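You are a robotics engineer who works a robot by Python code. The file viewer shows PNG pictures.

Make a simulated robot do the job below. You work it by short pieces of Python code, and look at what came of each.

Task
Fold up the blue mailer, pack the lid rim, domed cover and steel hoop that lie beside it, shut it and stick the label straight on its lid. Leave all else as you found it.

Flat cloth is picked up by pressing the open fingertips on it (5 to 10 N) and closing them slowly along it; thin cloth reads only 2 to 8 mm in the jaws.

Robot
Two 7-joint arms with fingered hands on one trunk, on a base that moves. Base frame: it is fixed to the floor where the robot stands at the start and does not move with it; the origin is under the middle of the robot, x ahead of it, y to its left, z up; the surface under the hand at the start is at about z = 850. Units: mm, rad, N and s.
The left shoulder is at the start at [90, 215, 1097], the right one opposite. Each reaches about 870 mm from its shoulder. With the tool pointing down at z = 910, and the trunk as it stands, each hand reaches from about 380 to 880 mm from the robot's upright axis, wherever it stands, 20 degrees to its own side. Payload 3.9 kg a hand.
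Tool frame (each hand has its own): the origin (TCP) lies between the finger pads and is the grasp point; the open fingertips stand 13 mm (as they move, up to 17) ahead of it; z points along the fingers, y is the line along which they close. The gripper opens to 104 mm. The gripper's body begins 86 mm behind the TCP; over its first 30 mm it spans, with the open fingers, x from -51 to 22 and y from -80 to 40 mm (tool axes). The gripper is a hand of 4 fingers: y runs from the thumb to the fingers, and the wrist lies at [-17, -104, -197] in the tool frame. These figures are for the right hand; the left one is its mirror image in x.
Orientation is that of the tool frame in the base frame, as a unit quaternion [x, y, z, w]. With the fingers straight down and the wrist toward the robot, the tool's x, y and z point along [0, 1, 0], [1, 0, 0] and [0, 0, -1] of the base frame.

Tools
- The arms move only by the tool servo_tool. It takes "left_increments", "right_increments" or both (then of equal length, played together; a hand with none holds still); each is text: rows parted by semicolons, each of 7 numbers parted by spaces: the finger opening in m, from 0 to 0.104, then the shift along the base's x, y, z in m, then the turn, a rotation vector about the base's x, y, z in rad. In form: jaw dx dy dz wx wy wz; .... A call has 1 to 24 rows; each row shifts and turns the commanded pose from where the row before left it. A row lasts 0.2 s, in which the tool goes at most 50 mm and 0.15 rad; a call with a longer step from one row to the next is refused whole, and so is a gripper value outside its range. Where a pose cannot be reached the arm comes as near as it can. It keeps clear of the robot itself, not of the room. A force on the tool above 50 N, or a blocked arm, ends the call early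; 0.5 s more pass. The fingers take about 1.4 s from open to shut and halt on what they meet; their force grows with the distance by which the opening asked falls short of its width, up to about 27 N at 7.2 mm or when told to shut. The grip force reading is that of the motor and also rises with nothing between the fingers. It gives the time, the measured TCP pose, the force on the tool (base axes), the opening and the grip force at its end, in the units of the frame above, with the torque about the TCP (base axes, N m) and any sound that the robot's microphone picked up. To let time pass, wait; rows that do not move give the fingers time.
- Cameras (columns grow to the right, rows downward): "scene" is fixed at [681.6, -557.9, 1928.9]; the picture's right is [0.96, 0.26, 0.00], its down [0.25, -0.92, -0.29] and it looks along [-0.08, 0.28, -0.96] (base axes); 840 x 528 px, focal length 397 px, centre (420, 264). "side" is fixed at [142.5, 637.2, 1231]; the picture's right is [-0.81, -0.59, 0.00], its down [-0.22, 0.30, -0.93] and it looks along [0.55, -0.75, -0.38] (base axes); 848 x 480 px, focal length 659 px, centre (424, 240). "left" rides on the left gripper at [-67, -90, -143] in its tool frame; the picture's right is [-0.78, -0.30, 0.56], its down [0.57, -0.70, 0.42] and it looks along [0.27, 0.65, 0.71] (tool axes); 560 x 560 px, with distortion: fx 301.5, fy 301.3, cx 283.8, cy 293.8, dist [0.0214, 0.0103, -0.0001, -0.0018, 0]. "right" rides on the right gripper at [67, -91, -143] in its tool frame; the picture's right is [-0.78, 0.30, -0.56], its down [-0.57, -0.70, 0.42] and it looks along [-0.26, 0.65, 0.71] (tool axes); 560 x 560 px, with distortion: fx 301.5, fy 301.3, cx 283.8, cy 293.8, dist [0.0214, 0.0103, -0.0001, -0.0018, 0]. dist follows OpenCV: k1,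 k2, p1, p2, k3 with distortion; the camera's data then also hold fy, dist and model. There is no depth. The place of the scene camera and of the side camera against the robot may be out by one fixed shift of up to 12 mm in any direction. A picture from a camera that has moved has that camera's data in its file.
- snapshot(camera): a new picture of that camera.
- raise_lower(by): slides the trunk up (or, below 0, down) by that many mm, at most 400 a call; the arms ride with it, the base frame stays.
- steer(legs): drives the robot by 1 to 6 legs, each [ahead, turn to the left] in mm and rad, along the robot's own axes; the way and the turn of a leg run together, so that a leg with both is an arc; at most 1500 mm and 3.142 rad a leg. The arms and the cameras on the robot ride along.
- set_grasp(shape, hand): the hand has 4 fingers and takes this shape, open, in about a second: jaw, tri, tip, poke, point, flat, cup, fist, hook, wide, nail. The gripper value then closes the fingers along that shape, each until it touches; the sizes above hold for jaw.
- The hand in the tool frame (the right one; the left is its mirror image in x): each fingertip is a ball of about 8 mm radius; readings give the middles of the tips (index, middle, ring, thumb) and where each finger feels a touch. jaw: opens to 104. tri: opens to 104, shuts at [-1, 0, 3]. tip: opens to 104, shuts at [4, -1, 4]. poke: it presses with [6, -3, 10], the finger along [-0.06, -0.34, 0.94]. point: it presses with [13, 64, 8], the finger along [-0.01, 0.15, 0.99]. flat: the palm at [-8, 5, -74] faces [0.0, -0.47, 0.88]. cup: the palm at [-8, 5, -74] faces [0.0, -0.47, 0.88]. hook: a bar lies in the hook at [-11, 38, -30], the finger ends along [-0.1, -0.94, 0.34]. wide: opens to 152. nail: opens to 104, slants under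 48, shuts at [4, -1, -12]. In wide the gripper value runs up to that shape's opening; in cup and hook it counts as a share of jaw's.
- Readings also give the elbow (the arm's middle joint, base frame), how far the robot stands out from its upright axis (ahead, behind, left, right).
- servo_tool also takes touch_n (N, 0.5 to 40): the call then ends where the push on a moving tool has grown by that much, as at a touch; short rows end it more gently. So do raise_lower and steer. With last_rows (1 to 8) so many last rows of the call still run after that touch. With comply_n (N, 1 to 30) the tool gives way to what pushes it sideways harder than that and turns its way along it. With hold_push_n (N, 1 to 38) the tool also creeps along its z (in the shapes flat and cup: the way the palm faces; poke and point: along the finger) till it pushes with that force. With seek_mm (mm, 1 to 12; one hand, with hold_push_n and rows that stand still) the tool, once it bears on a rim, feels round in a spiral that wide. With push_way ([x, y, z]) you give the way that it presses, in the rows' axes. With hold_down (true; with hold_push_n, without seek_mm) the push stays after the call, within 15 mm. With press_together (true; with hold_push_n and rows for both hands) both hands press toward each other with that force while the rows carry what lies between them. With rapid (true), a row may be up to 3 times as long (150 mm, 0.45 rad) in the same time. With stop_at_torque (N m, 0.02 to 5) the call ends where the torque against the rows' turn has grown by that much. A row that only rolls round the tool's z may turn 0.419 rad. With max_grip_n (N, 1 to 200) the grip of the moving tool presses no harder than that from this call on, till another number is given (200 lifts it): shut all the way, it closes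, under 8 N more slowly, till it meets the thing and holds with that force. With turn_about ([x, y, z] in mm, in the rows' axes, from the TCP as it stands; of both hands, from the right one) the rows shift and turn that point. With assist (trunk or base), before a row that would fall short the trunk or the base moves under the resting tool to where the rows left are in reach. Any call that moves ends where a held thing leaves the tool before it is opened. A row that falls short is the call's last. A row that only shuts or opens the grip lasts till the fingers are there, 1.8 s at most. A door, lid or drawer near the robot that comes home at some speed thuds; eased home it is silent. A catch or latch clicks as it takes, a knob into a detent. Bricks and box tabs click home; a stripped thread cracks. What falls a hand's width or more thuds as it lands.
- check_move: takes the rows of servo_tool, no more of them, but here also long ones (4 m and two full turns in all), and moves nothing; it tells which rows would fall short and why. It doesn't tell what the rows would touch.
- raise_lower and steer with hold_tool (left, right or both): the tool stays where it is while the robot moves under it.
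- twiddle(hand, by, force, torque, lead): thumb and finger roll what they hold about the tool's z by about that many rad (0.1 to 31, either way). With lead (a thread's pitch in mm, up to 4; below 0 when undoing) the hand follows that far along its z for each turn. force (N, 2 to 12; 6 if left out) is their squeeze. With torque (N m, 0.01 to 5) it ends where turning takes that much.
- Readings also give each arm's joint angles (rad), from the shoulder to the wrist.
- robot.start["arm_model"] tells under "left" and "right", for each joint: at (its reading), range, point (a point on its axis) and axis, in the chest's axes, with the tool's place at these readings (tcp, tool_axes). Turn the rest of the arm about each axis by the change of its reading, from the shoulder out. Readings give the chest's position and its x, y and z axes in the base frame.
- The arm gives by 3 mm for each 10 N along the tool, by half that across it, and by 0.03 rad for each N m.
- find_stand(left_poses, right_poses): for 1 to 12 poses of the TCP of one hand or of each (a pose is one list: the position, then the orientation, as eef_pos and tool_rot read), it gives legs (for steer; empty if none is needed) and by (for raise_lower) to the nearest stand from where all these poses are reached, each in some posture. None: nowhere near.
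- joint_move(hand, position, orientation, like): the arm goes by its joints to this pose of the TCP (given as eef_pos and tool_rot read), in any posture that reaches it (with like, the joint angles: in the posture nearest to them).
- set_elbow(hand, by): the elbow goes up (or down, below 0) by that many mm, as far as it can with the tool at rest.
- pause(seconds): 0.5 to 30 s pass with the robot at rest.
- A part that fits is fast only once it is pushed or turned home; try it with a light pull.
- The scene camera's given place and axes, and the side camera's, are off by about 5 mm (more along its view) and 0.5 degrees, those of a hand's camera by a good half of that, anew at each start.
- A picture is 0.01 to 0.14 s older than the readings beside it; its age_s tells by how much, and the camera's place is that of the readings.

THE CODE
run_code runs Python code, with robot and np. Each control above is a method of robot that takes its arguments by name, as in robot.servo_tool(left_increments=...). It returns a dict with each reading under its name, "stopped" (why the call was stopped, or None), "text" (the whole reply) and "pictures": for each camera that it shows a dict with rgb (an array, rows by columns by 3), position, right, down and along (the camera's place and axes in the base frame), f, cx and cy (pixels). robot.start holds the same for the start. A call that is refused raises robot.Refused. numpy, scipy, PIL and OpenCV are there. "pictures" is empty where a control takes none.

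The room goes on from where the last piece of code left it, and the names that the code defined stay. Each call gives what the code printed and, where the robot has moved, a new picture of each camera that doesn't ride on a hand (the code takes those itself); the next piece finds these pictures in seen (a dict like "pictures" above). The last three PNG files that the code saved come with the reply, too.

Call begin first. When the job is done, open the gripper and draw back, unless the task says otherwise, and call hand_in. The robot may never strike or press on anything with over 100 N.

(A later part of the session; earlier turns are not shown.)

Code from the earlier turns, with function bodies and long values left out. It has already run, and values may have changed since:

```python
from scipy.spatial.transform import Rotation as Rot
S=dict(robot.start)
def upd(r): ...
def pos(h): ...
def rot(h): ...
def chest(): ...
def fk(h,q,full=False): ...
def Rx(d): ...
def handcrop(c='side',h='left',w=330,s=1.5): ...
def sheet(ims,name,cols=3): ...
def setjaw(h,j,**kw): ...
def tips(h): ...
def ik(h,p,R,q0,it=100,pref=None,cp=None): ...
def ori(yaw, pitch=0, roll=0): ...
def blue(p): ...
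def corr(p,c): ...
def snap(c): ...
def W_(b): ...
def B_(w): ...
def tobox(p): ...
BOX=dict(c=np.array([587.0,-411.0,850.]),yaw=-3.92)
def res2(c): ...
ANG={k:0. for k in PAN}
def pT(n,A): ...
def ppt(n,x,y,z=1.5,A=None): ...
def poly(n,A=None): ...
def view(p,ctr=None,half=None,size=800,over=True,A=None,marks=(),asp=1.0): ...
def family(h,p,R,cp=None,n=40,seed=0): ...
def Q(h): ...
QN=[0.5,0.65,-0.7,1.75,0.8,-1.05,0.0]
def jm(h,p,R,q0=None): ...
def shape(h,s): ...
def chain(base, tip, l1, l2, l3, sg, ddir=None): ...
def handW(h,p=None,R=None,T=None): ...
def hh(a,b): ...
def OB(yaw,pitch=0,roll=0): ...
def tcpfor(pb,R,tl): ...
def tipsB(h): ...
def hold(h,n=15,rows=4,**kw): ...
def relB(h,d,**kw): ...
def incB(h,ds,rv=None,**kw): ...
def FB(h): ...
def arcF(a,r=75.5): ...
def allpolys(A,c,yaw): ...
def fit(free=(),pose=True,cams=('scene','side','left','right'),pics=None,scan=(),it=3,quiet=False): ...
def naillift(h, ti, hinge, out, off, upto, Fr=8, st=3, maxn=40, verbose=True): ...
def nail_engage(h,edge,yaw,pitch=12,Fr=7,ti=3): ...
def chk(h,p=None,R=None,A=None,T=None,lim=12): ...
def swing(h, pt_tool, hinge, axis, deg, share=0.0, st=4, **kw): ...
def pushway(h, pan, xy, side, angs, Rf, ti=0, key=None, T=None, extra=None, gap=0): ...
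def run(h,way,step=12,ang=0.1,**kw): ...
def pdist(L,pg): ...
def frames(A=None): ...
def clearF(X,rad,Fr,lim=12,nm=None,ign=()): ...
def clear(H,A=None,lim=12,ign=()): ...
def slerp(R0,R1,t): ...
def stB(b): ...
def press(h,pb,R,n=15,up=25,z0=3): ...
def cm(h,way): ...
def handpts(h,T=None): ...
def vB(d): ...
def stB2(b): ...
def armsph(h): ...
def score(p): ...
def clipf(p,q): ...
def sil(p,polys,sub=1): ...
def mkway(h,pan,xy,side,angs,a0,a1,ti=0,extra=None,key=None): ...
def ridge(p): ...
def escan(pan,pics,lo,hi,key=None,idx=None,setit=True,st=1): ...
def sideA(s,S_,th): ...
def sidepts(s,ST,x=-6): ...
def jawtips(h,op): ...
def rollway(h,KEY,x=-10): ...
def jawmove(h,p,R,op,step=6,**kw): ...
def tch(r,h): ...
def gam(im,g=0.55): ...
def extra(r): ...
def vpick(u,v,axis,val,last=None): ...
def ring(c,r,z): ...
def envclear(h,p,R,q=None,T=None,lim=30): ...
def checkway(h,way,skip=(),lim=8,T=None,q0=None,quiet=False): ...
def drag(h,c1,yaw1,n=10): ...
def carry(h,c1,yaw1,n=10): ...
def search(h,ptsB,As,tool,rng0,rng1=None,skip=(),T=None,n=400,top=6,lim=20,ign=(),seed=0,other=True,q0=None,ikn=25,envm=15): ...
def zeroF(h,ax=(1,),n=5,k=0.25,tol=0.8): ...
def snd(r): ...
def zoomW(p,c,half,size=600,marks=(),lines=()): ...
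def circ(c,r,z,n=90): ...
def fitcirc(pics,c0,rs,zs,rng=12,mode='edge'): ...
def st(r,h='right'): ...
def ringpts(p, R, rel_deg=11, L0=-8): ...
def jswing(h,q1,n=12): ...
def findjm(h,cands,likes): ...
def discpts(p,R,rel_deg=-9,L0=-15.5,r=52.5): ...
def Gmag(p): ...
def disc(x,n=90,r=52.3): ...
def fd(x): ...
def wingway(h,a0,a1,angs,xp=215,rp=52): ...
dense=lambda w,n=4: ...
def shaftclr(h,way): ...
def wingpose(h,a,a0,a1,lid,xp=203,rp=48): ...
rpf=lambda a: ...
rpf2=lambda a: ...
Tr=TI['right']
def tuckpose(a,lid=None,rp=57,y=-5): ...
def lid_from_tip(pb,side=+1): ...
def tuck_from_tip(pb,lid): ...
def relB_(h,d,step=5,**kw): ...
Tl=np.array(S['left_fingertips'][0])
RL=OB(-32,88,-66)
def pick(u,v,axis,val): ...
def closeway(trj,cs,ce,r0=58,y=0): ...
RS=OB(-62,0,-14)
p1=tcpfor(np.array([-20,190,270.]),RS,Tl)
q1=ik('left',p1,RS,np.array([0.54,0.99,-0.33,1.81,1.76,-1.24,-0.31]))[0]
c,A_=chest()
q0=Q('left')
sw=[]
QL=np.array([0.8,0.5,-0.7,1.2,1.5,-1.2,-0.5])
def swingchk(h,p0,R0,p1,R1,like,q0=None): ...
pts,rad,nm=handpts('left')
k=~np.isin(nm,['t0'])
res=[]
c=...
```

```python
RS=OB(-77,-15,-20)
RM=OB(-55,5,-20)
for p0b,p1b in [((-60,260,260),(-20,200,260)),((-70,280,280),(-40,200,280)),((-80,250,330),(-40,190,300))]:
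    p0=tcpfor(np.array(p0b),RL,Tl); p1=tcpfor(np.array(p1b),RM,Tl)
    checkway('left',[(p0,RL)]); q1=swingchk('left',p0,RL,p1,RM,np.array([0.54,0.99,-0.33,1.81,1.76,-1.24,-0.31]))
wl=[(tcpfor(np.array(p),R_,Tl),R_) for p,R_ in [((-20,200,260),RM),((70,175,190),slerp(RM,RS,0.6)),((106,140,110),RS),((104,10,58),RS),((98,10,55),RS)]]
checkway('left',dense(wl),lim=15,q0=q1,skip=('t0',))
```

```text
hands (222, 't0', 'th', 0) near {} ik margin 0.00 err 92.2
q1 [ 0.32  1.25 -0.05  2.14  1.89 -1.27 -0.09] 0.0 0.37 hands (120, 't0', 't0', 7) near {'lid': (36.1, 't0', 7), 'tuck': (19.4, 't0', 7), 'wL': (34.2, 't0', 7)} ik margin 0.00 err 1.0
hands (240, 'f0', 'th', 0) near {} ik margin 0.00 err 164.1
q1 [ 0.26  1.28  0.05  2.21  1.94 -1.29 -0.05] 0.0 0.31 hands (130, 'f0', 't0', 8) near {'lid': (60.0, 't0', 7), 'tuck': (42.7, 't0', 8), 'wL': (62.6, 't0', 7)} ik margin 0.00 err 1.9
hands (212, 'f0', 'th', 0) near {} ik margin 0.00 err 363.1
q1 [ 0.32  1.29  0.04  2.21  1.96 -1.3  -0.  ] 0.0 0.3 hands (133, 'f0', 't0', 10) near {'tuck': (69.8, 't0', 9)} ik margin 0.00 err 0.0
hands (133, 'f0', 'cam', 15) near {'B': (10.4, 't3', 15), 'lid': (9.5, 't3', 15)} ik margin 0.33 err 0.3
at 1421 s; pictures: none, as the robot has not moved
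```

```python
p1=tcpfor(np.array((-30,200,290.)),RM,Tl)
for p0b,o in [((10,260,280),(-20,80,-66)),((0,260,300),(-30,60,-66)),((0,250,300),(-40,50,-66)),((20,240,300),(-30,70,-66))]:
    R0=OB(*o); p0=tcpfor(np.array(p0b),R0,Tl); print(p0b,o)
    checkway('left',dense([(pos('left'),rot('left')),(p0,R0)]),lim=40); q1=swingchk('left',p0,R0,p1,RM,np.array([0.54,0.99,-0.33,1.81,1.76,-1.24,-0.31]))
```

```text
(10, 260, 280) (-20, 80, -66)
hands (130, 't0', 'th', 0) near {} ik margin 0.00 err 11.8
q1 [ 0.32  1.28  0.01  2.17  1.95 -1.31 -0.05] 0.0 0.35 hands (71, 'f0', 't0', 7) near {'tuck': (46.8, 't0', 9)} ik margin 0.00 err 0.0
(0, 260, 300) (-30, 60, -66)
hands (130, 't0', 'th', 0) near {} ik margin 0.00 err 89.9
q1 [ 0.32  1.28  0.01  2.17  1.95 -1.31 -0.05] 0.0 0.35 hands (145, 'f0', 't0', 9) near {} ik margin 0.00 err 6.2
(0, 250, 300) (-40, 50, -66)
hands (130, 't0', 'th', 0) near {} ik margin 0.00 err 53.6
q1 [ 0.32  1.28  0.01  2.17  1.95 -1.31 -0.05] 0.0 0.35 hands (132, 'f0', 't0', 7) near {'tuck': (63.2, 't0', 7)} ik margin 0.05 err 0.0
(20, 240, 300) (-30, 70, -66)
hands (130, 't0', 'th', 0) near {} ik margin 0.00 err 52.0
q1 [ 0.32  1.28  0.01  2.17  1.95 -1.31 -0.05] 0.0 0.35 hands (91, 'f0', 't0', 7) near {'tuck': (62.8, 't0', 9)} ik margin 0.00 err 2.8
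at 1421 s; pictures: none, as the robot has not moved
```

```python
r=relB_('right',(0,-110,0),step=25)
r=upd(robot.raise_lower(by=120)); print(r['stopped'],chest()[0],tipsB('left')[0],tipsB('right')[0])
p1=tcpfor(np.array((-20,200,350.)),RM,Tl)
q1=swingchk('left',pos('left'),rot('left'),p1,RM,np.array([0.54,0.99,-0.33,1.81,1.76,-1.24,-0.31])); print(jswing('left',q1))
```

```text
None [ 125.9 -380.  1368.8] [-29.6 158.7 358. ] [-36.5 -95.2 410.7]
q1 [ 0.27  1.22 -0.09  2.14  1.84 -1.24 -0.13] 0.0 0.37 hands (160, 'f0', 't0', 5) near {'tuck': (53.2, 'f2', 5)} ik margin 0.09 err 0.0
[[ 585. -331. 1170. 1051.  624. -223.]
 [ 597. -347. 1178. 1050.  639. -199.]
 [ 605. -360. 1180. 1054.  649. -174.]
 [ 609. -368. 1179. 1064.  654. -148.]
 [ 612. -370. 1175. 1078.  656. -123.]
 [ 613. -364. 1170. 1098.  656.  -98.]
 [ 613. -351. 1164. 1122.  660.  -75.]
 [ 613. -331. 1161. 1150.  668.  -52.]
 [ 612. -303. 1160. 1164.  673.  -30.]
 [ 610. -270. 1164. 1174.  677.  -10.]
 [ 606. -232. 1174. 1185.  678.    8.]
 [ 601. -190. 1190. 1192.  677.   24.]]
at 1424 s; pictures: scene, side
```

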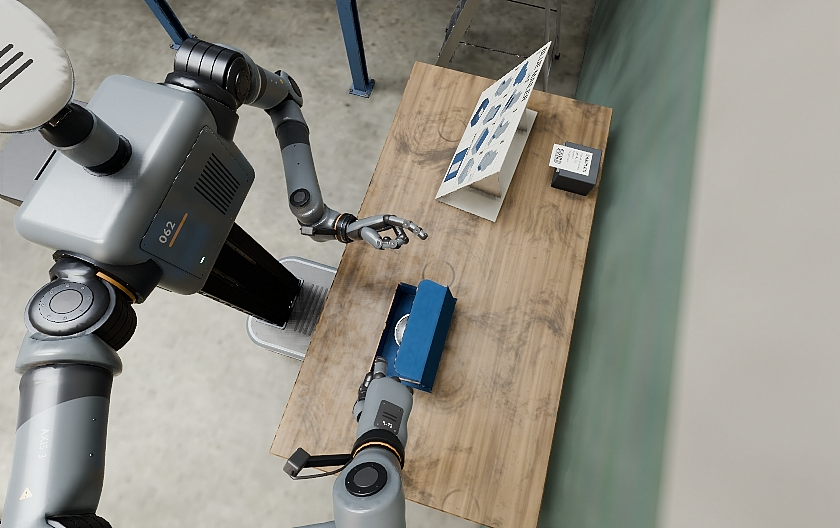

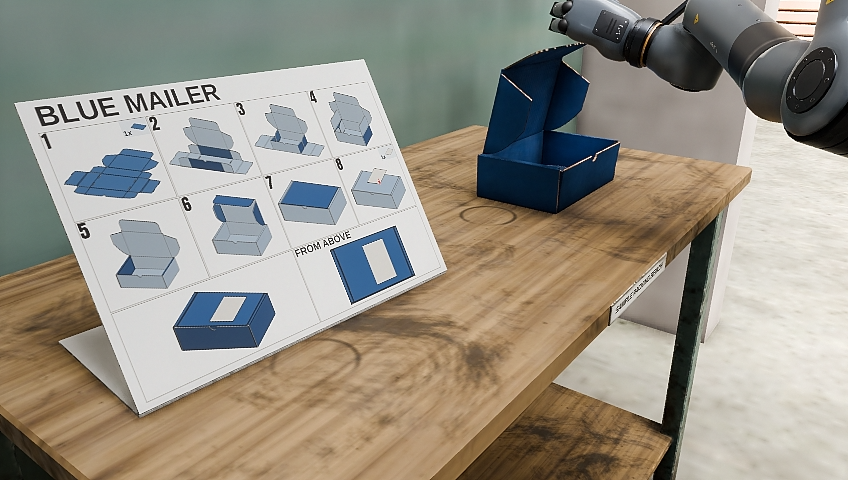

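```python
r=jm('left',p1,RM,q1)
r=upd(robot.raise_lower(by=-135)); print(r['stopped'],chest()[0],tipsB('left')[0],tipsB('right')[0])
pics=fit(free=('lid','tuck'))
wl=[(tcpfor(np.array(p),R_,Tl),R_) for p,R_ in [((70,175,185),slerp(RM,RS,0.6)),((106,140,110),RS),((104,10,58),RS)]]
checkway('left',dense([(pos('left'),rot('left'))]+wl),lim=25,skip=('t0',)); cm('left',wl)
```

```text
ik [ 0.27  1.22 -0.09  2.14  1.84 -1.24 -0.13] 0.0 0.37 [ 288.  106. 1282.]
  > stops so far: 1
l p [601.3, -190.6, 1189.3] F [0.7, -0.9, 0.1] T [0.0, 0.0, 0.02] w 96.0 gf 0.1
[ 0.267  1.21  -0.084  2.145  1.831 -1.243 -0.126]
None [ 124.9 -379.  1235.2] [-20.  201.3 217.5] [-36.3 -95.5 276.5]
box [ 645.7 -447.3] -0.37 {'lid': 20, 'tuck': 44}
hands (217, 'f0', 'cam', 11) near {'B': (17.1, 't3', 11), 'lid': (16.0, 't3', 11)} ik margin 0.37 err 0.0
every row is in reach
left fingertips at the last pose, as now bent (base frame): [[750.0, -438.0, 908.0], [784.0, -377.0, 967.0], [803.0, -371.0, 965.0], [751.0, -412.0, 940.0]]
at 1430 s; pictures: scene, side
```

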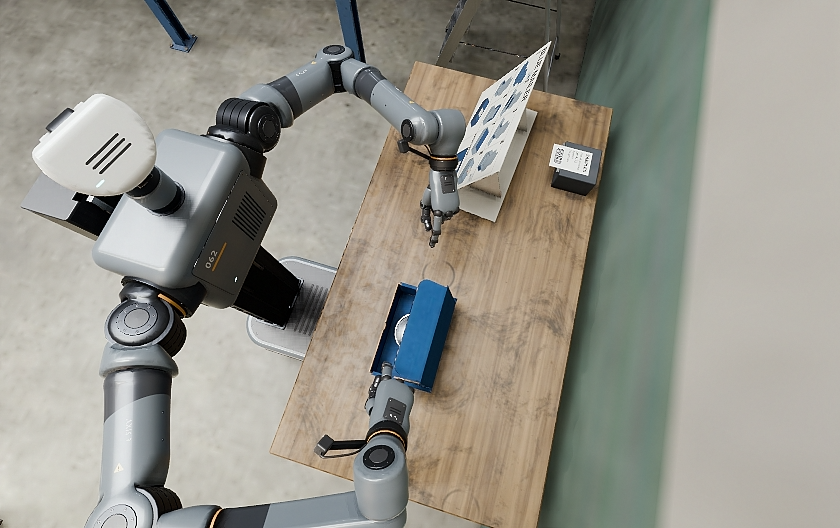

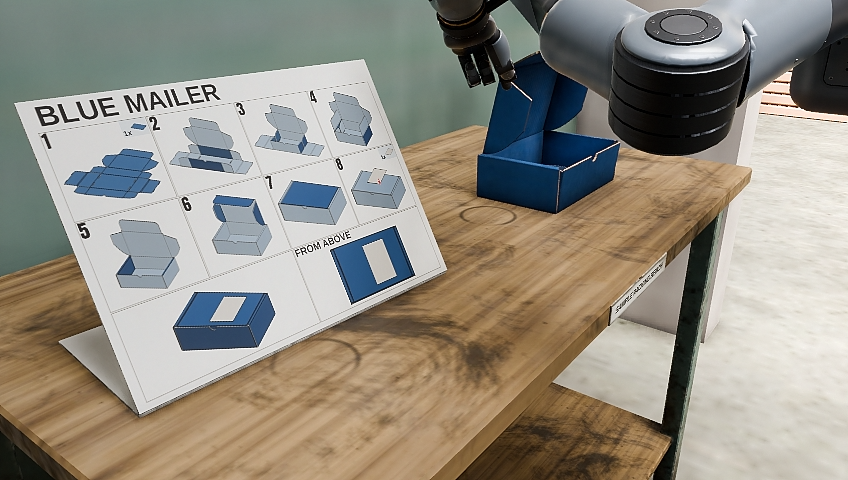

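```python
r=run('left',wl[:2],step=20); print(r['stopped'],tipsB('left')[0],FB('left'))
r=run('left',wl[2:],step=12); print(r['stopped'],tipsB('left')[0],FB('left'))
r=run('left',[(tcpfor(np.array([93,10,55.]),RS,Tl),RS)],step=3); print(r['stopped'],tipsB('left')[0],FB('left'),r.get('left_touch'),Q('left'))
pics=fit(free=('lid','tuck'))
sheet([view(pics[0],(0,0,100),200,700),view(pics[1],(0,0,130),200,700),view(pics[2],size=700),view(pics[3],size=700)],'a.png',2)
```

```text
None [107.4 139.5 111.2] [-0.3 -0.3 -0.1]
None [102.6  10.4  58.3] [ 0.2 -0.7 -0.1]
None [91.5 12.5 57.4] [ 0.1 -0.3  0.3] None [ 1.19   0.253 -0.792  0.75   1.489 -1.532 -0.686]
box [ 640.5 -446.5] -0.85 {'lid': 17, 'tuck': 61}
at 1437 s; pictures: scene, side, a.png
```

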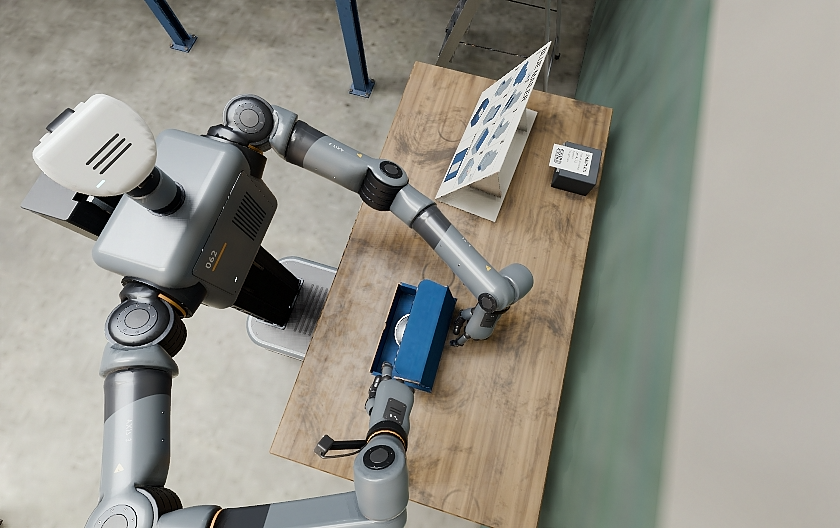

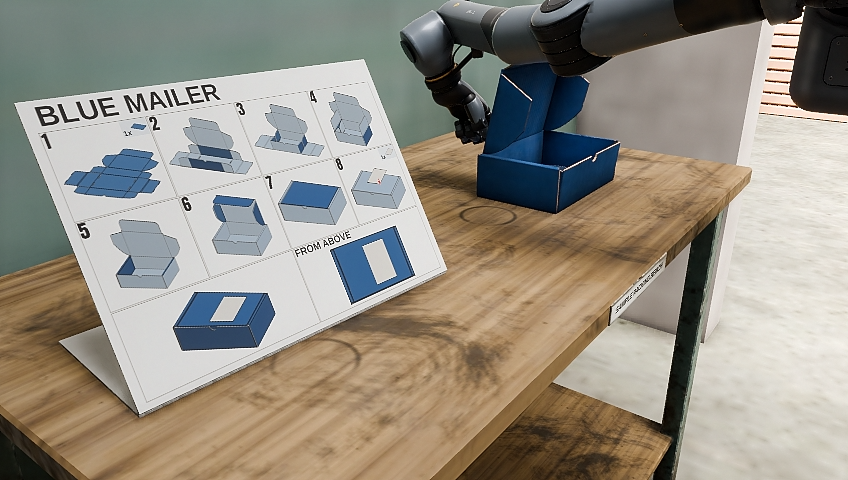

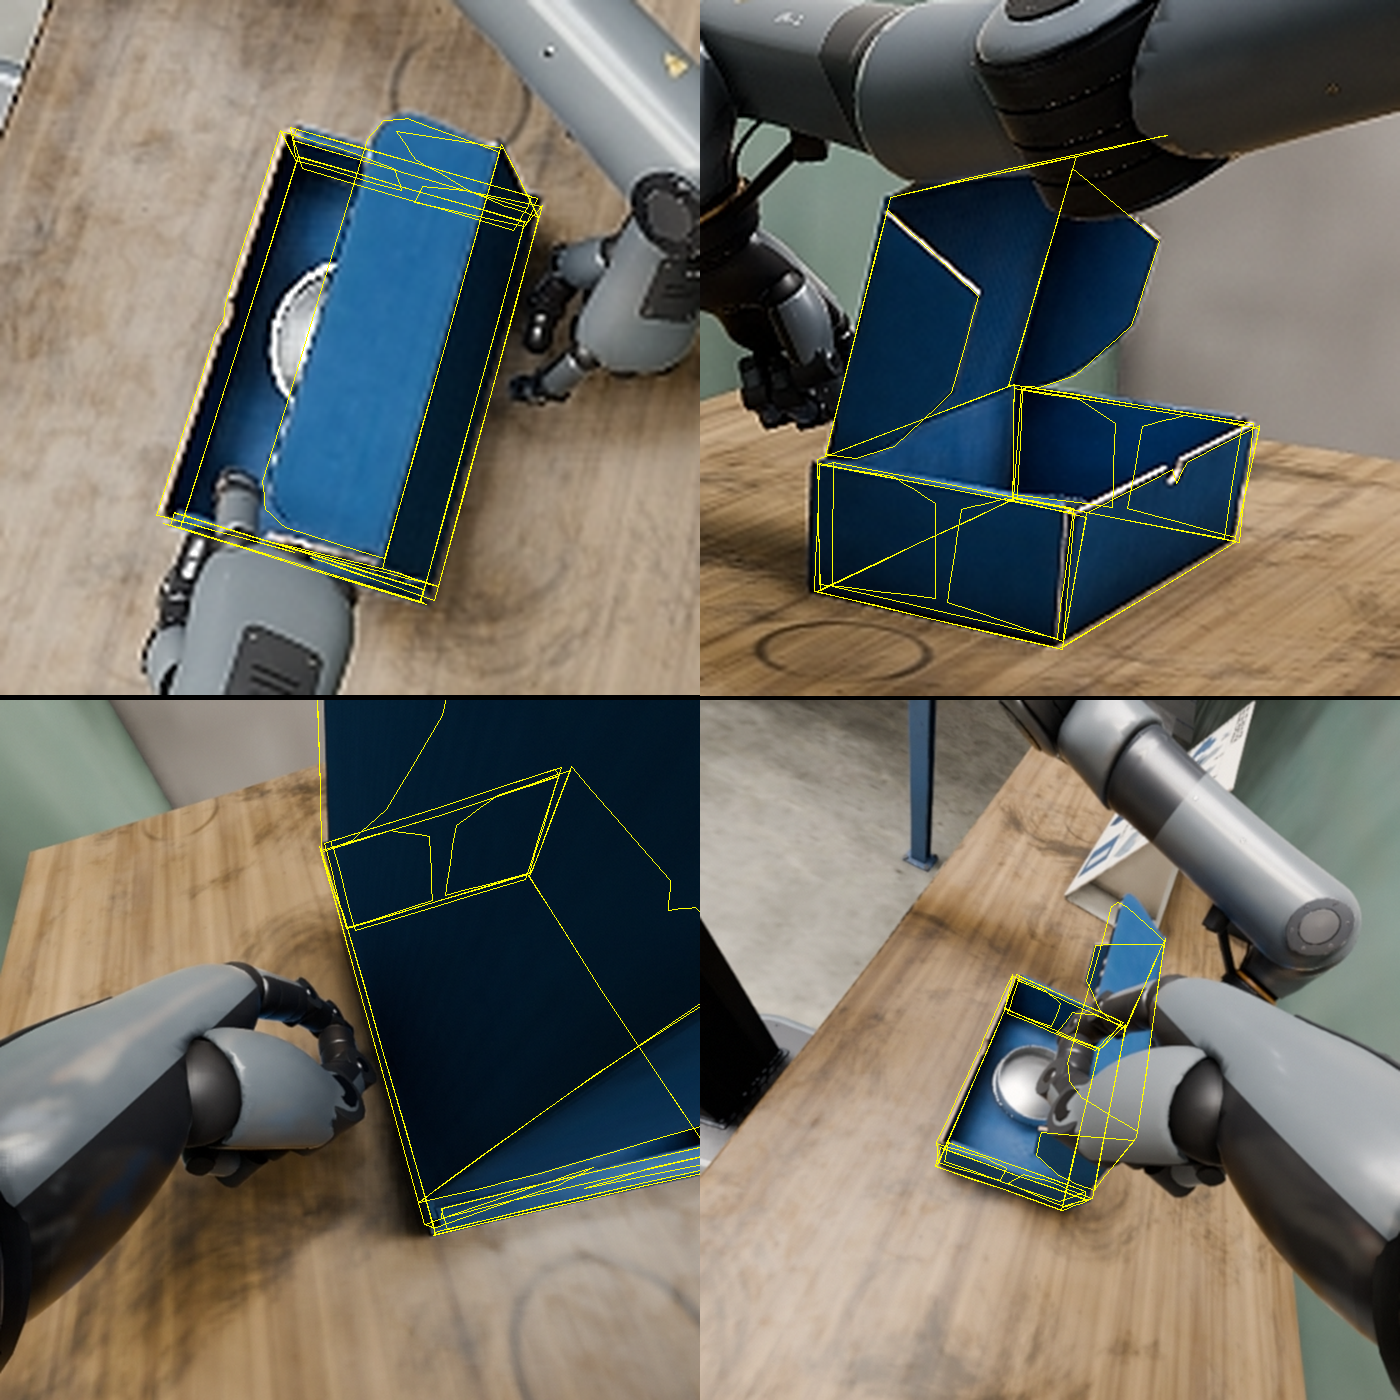

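```python
BOX['c']=np.array([645.0,-447.3,850]); BOX['yaw']=-0.4; ANG['lid']=20; ANG['tuck']=45
for i in range(7):
    r=relB_('left',(-2,0,0),step=2); t_=r.get('left_touch'); print(tipsB('left')[0],FB('left'),t_)
    if t_ and any(x is not None for x in t_): break
p=snap('left'); sheet([view(p,size=800,over=False),view(p,size=800)],'a.png',2)
```

```text
[90.6 12.6 56. ] [ 0.3 -1.1  2. ] None
[88.8 13.9 57.9] [ 1.8 -0.7  0. ] None
[88.  11.8 57.6] [-1.1 -0.8  0.2] None
[85.2 12.3 57.8] [ 0.1 -1.  -0.5] None
[83.1 13.  58. ] [-0.2  0.9  0.1] None
[80.8 11.9 56.7] [ 0.5 -0.1  1.3] None
[80.  12.  56.2] [1.7 0.  1. ] [[-19.0, 61.2, 3.4], None, None, [-24.2, 8.1, -21.3]]
at 1441 s; pictures: scene, side, a.png
```

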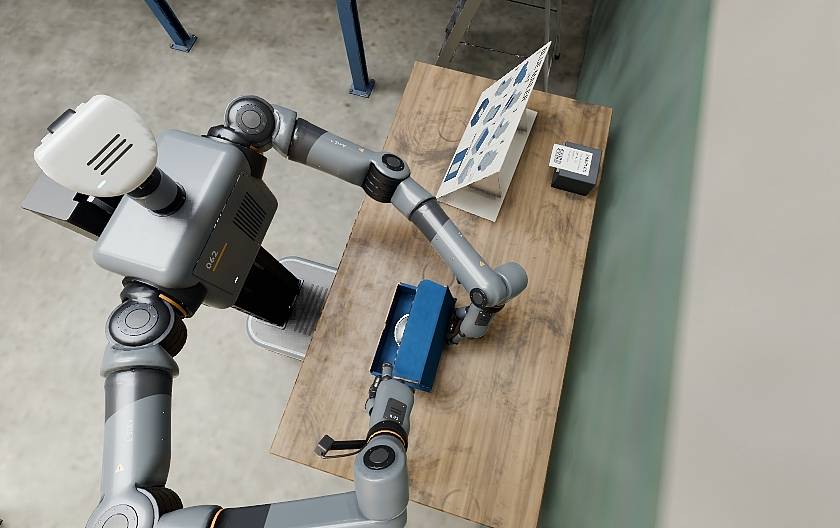

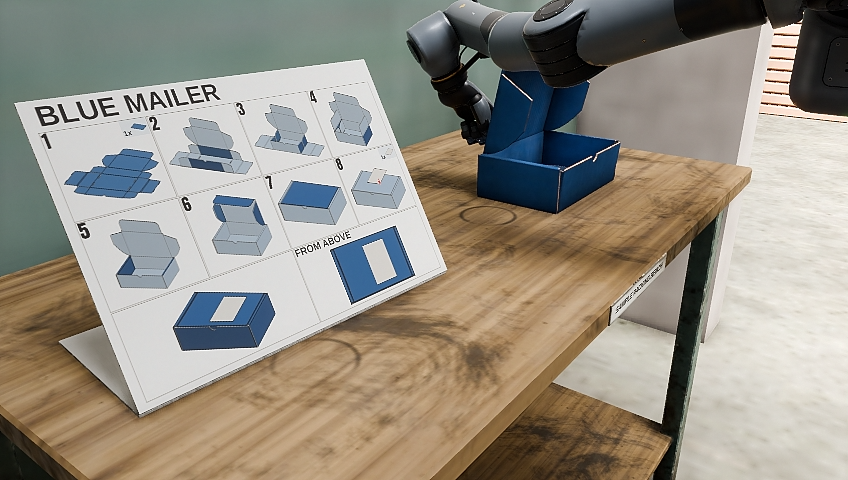

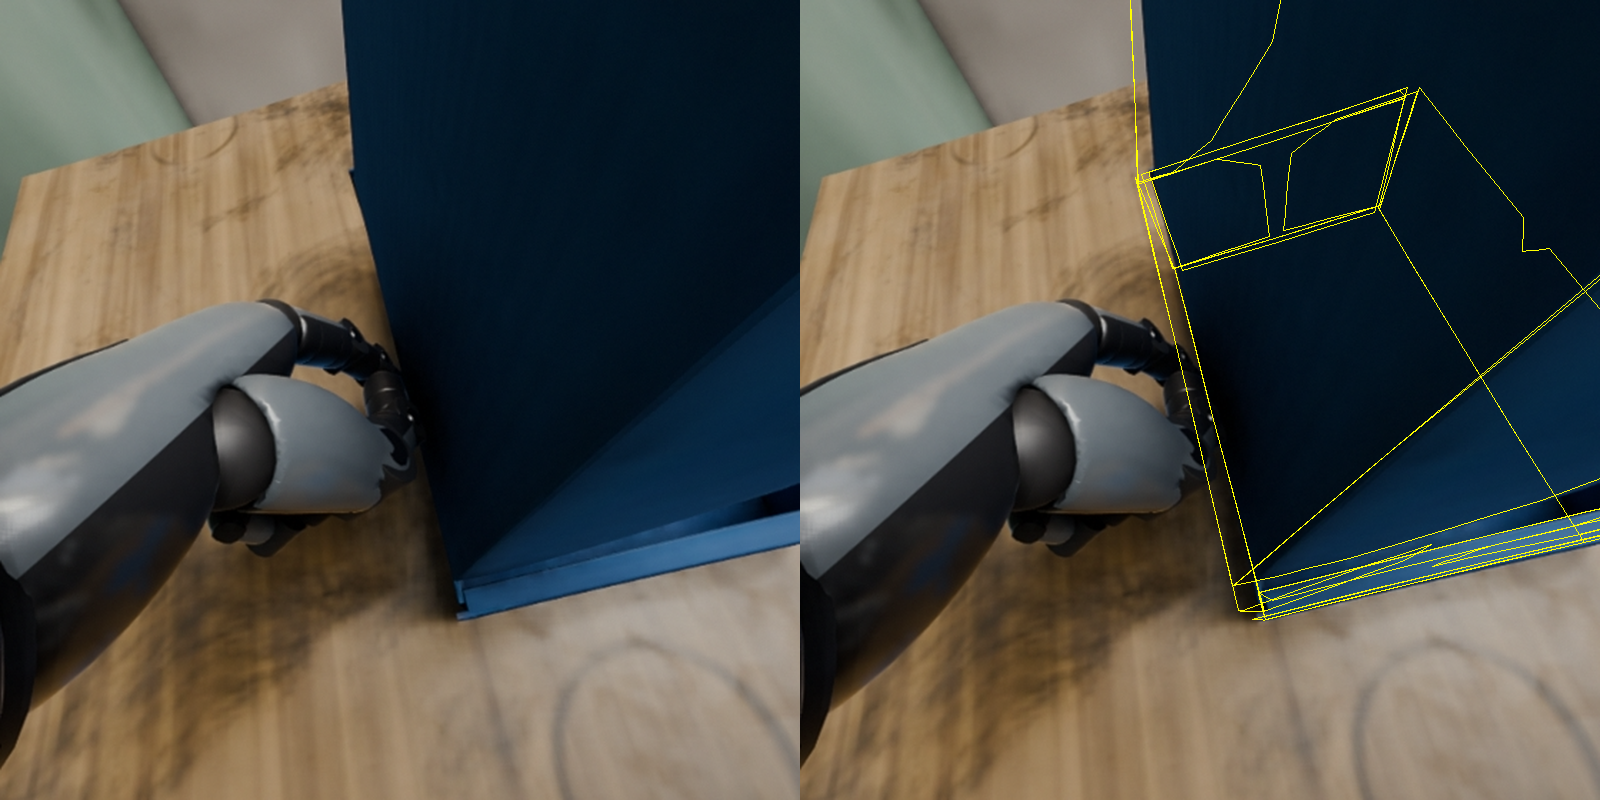

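```python
BOX['c']=np.array([642.5,-447.0,850]); ANG['B']=91; ANG['lid']=12; ANG['tuck']=48
r=relB_('right',(-30,-70,-60),step=20)
pics=[snap(c) for c in ['scene','side','left','right']]
fit(free=('lid','tuck'),pose=False,pics=[pics[0],pics[2],pics[3]])
sheet([view(pics[0],(0,0,100),200,700),view(pics[1],(0,0,130),200,700),view(pics[2],size=700),view(pics[3],size=700)],'a.png',2)
sheet([view(pics[3],(0,-110,130),150,900,over=False),view(pics[3],(0,-110,130),150,900)],'b.png',2); print(B_(pics[3]['position']))
```

```text
box [ 642.5 -447. ] -0.4 {'lid': 11, 'tuck': 46}
[ -96.38057753 -295.98140729  387.77982078]
at 1442 s; pictures: scene, side, a.png, b.png
```

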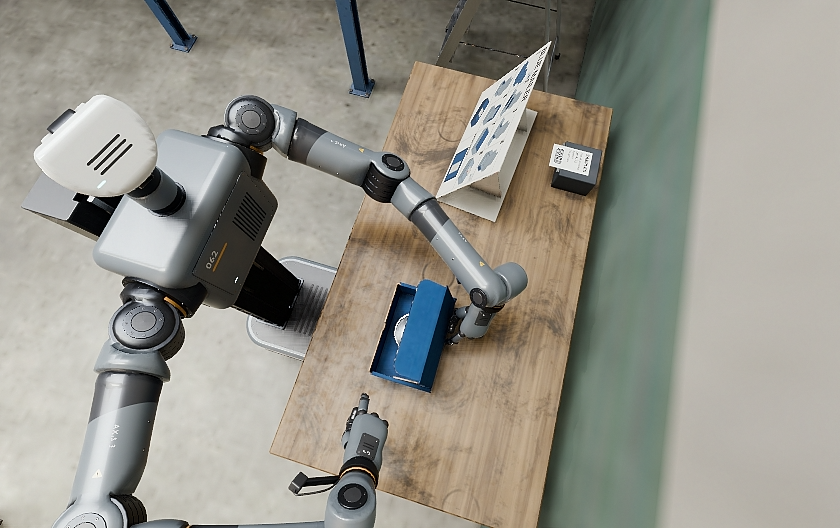

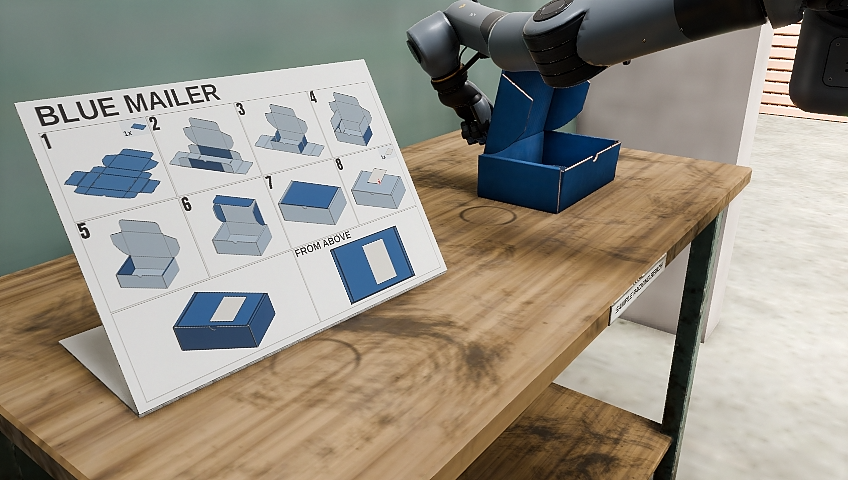

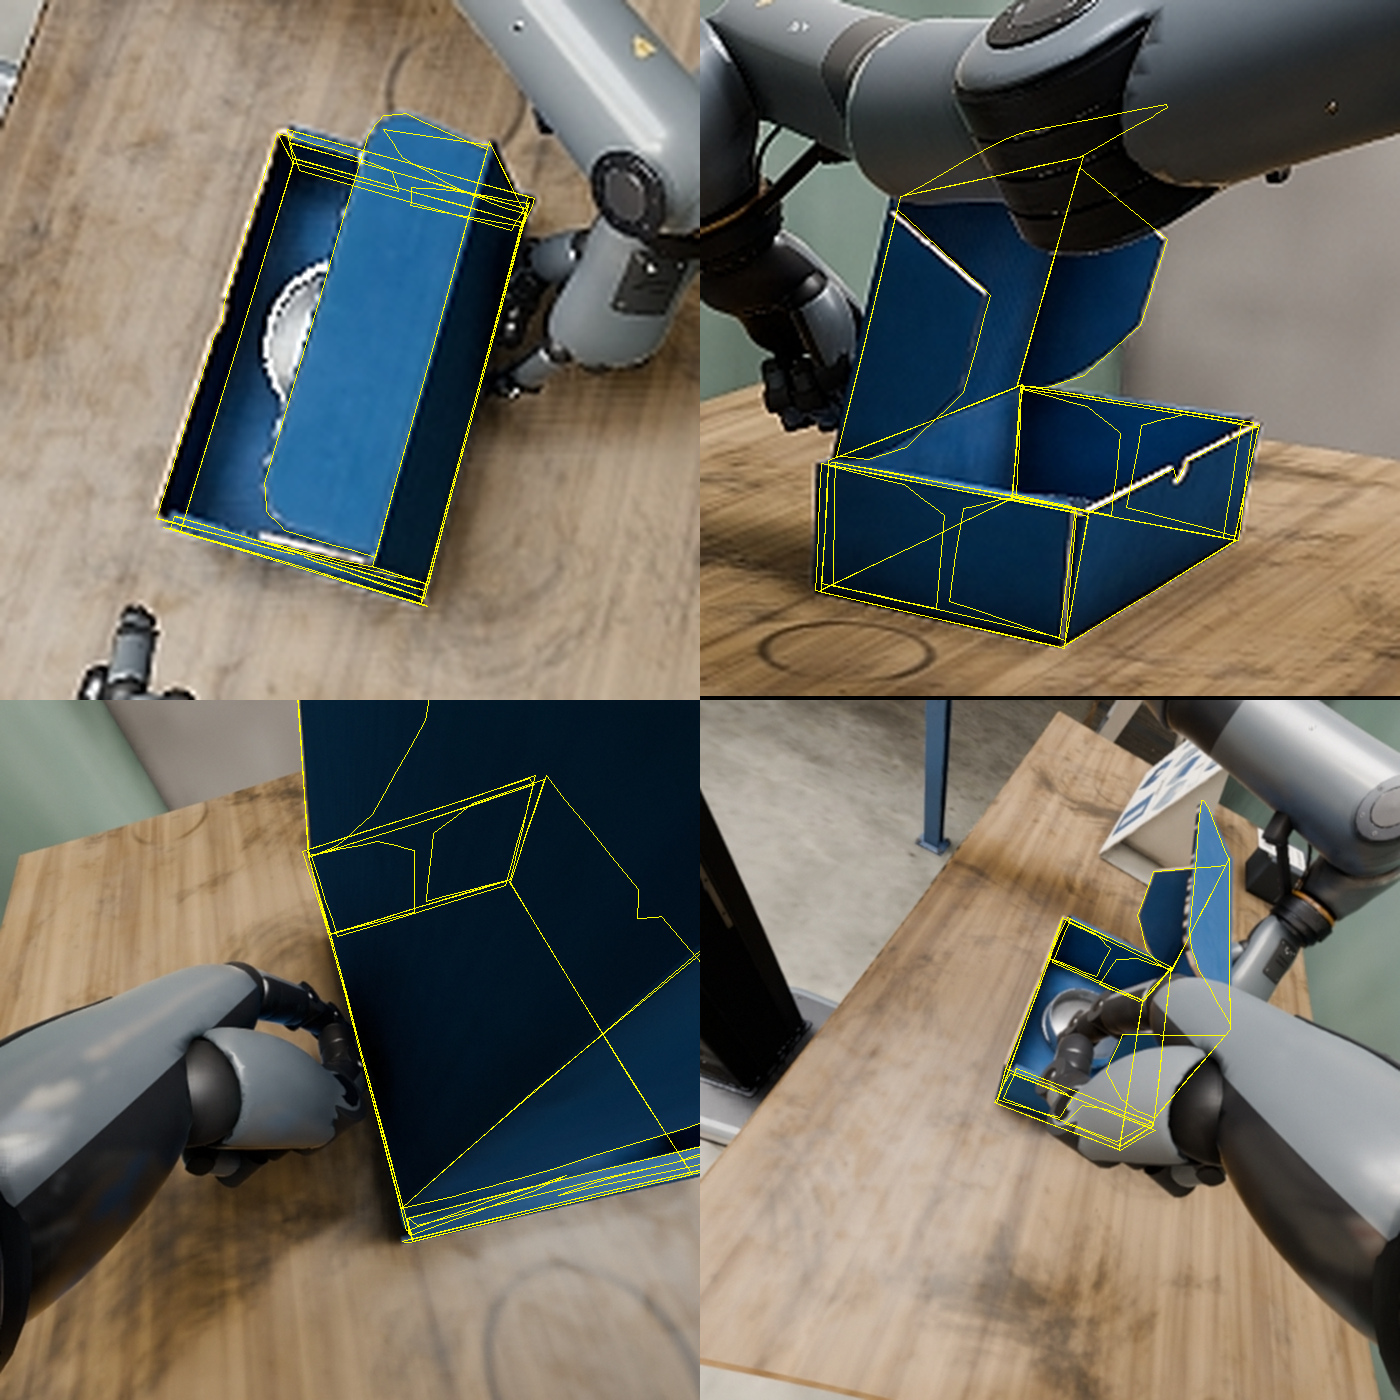

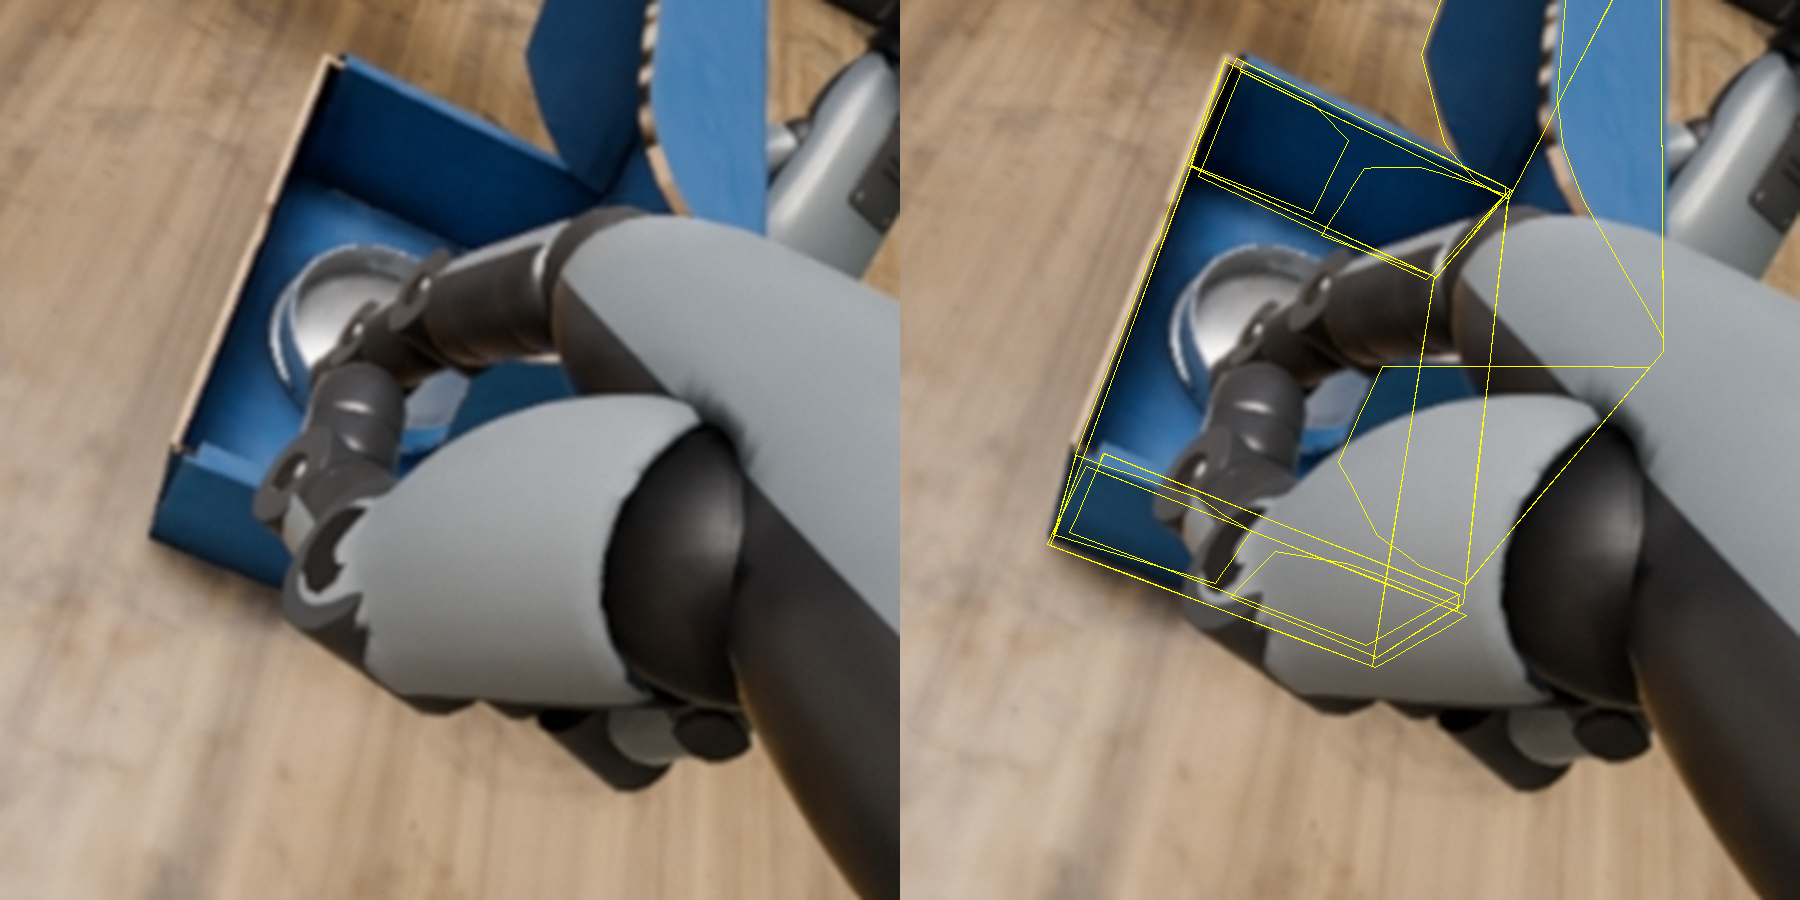

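```python
TRJ=[(11,46),(19,53),(23,61),(25,72),(29,83),(35,93),(43,100),(52,103),(59,104),(65,103),(71,100)]
def closeway(trj,cs,ce,r0=58,y=0):
    way=[]; th0=57; th1=165
    for l,a in trj:
        s=np.clip((l+a-th0)/(th1-th0),0,1); c=np.array(cs)+(np.array(ce)-np.array(cs))*s; R_=OB(*c)
        rp=r0-8.5*np.radians(l+a-th0-(cs[2]-c[2])); A_={'lid':l,'tuck':a}
        way.append((tcpfor(ppt('tuck',303+rp,y,-7.5,A_),R_,Tr),R_,A_,rp))
    return way
CW=closeway(TRJ,(82,-3,6),(85,-8,-12),50,y=8)
print([round(x[3]) for x in CW],[s[0] for s in shaftclr('right',CW)]); checkway('right',CW,skip=('t0',))
pre=[(tcpfor(np.array(p),CW[0][1],Tr),CW[0][1]) for p in [(-40,-120,300),(15,8,290)]]+[(tcpfor(ppt('tuck',353,8,-16),CW[0][1],Tr),CW[0][1])]
checkway('right',dense([(pos('right'),rot('right'))]+pre),lim=15); cm('right',pre+CW)
el=np.array(S['left_elbow']); c,A_=chest(); P=fk('left',Q('left'),True)[2]@A_.T+c; arm=np.linspace(P[3],P[5],15)
for w in pre+CW[:4]:
    X,rad,nm=handW('right',w[0],w[1]); print(round((np.linalg.norm(X[:,None]-arm[None],axis=-1).min(1)-rad).min()-60),end=' ')
```

```text
[50, 48, 47, 45, 43, 41, 39, 38, 37, 36, 36] [15, 15, 15, 15, 15, 15, 10.6, 6.9, 4.1, 2.2, 1.3]
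hands (102, 'cam', 'f0', 0) near {'lid': (1.3, 'f1', 10), 'tuck': (2.4, 'f1', 10)} ik margin 0.46 err 0.0
hands (102, 'cam', 'f0', 11) near {'tuck': (7.7, 't0', 11)} ik margin 0.62 err 0.0
every row is in reach
right fingertips at the last pose, as now bent (base frame): [[561.0, -440.0, 941.0], [566.0, -501.0, 1009.0], [583.0, -505.0, 1018.0], [548.0, -467.0, 969.0]]
258 119 118 119 131 137 139
at 1442 s; pictures: scene, side
```

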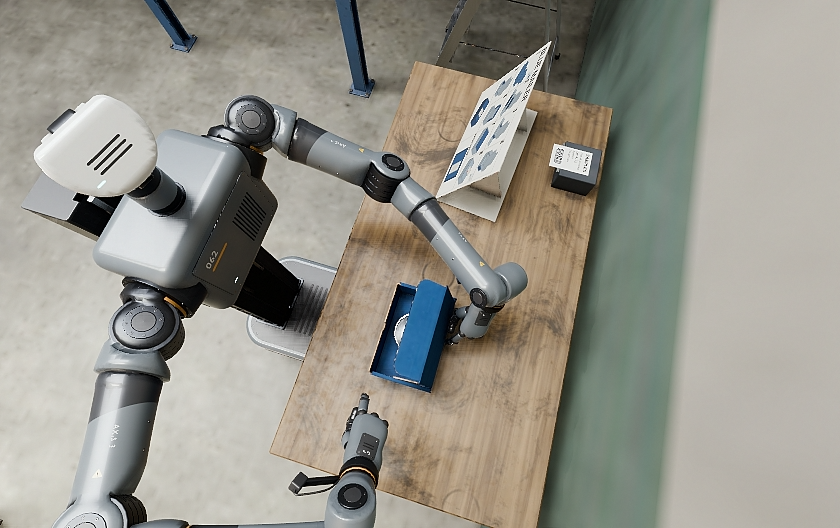

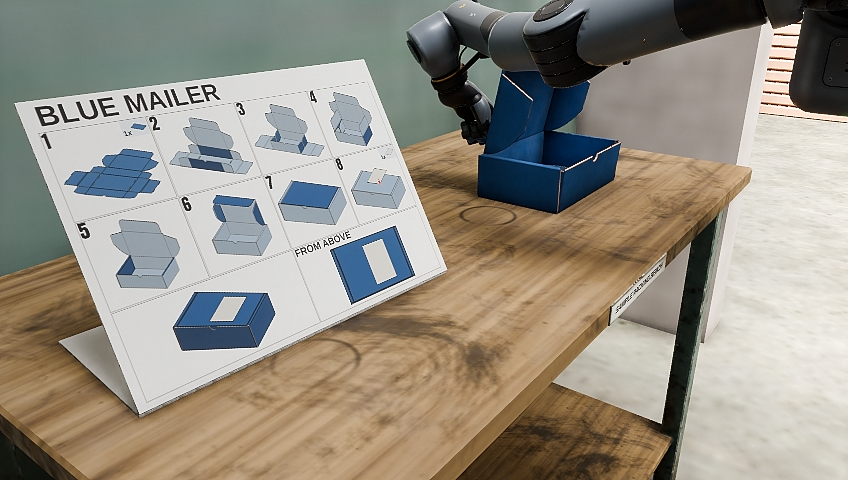

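```python
def look4(free=('lid','tuck')):
    global pics
    pics=[snap(c) for c in ['scene','side','left','right']]
    sheet([view(pics[0],(0,0,100),200,700),view(pics[1],(0,0,130),200,700),view(pics[2],size=700),view(pics[3],size=700)],'a.png',2)
r=run('right',pre,step=20)
for w in CW[:5]:
    r=run('right',[w],step=4,ang=0.05); ANG.update(w[2]); print(w[2],r['stopped'],tipsB('right')[0],FB('right'),tipsB('left')[0],FB('left'))
    if np.linalg.norm(FB('right'))>12: break
look4()
```

```text
{'lid': 11, 'tuck': 46} None [  6.8   6.3 260.9] [ 0.  -1.  -0.3] [83.4 10.2 56.3] [-0.1  0.6  0. ]
{'lid': 19, 'tuck': 53} None [-20.7   6.6 241.4] [-0.2  0.9  1.2] [83.4 10.3 56.3] [ 0.  -0.5  0.4]
{'lid': 23, 'tuck': 61} None [-31.2   7.9 227.6] [ 0.8 -0.4  2. ] [83.3 10.5 56.5] [ 1.  -0.2 -0.4]
{'lid': 25, 'tuck': 72} None [-37.6   6.9 214.8] [-1.  -0.   2.8] [82.1 10.9 57.8] [ 1.   0.7 -0.3]
{'lid': 29, 'tuck': 83} None [-42.2   5.7 199.5] [-1.7  0.4  4.4] [80.9 12.3 56.8] [ 1.  -0.4  0. ]
at 1452 s; pictures: scene, side, a.png
```

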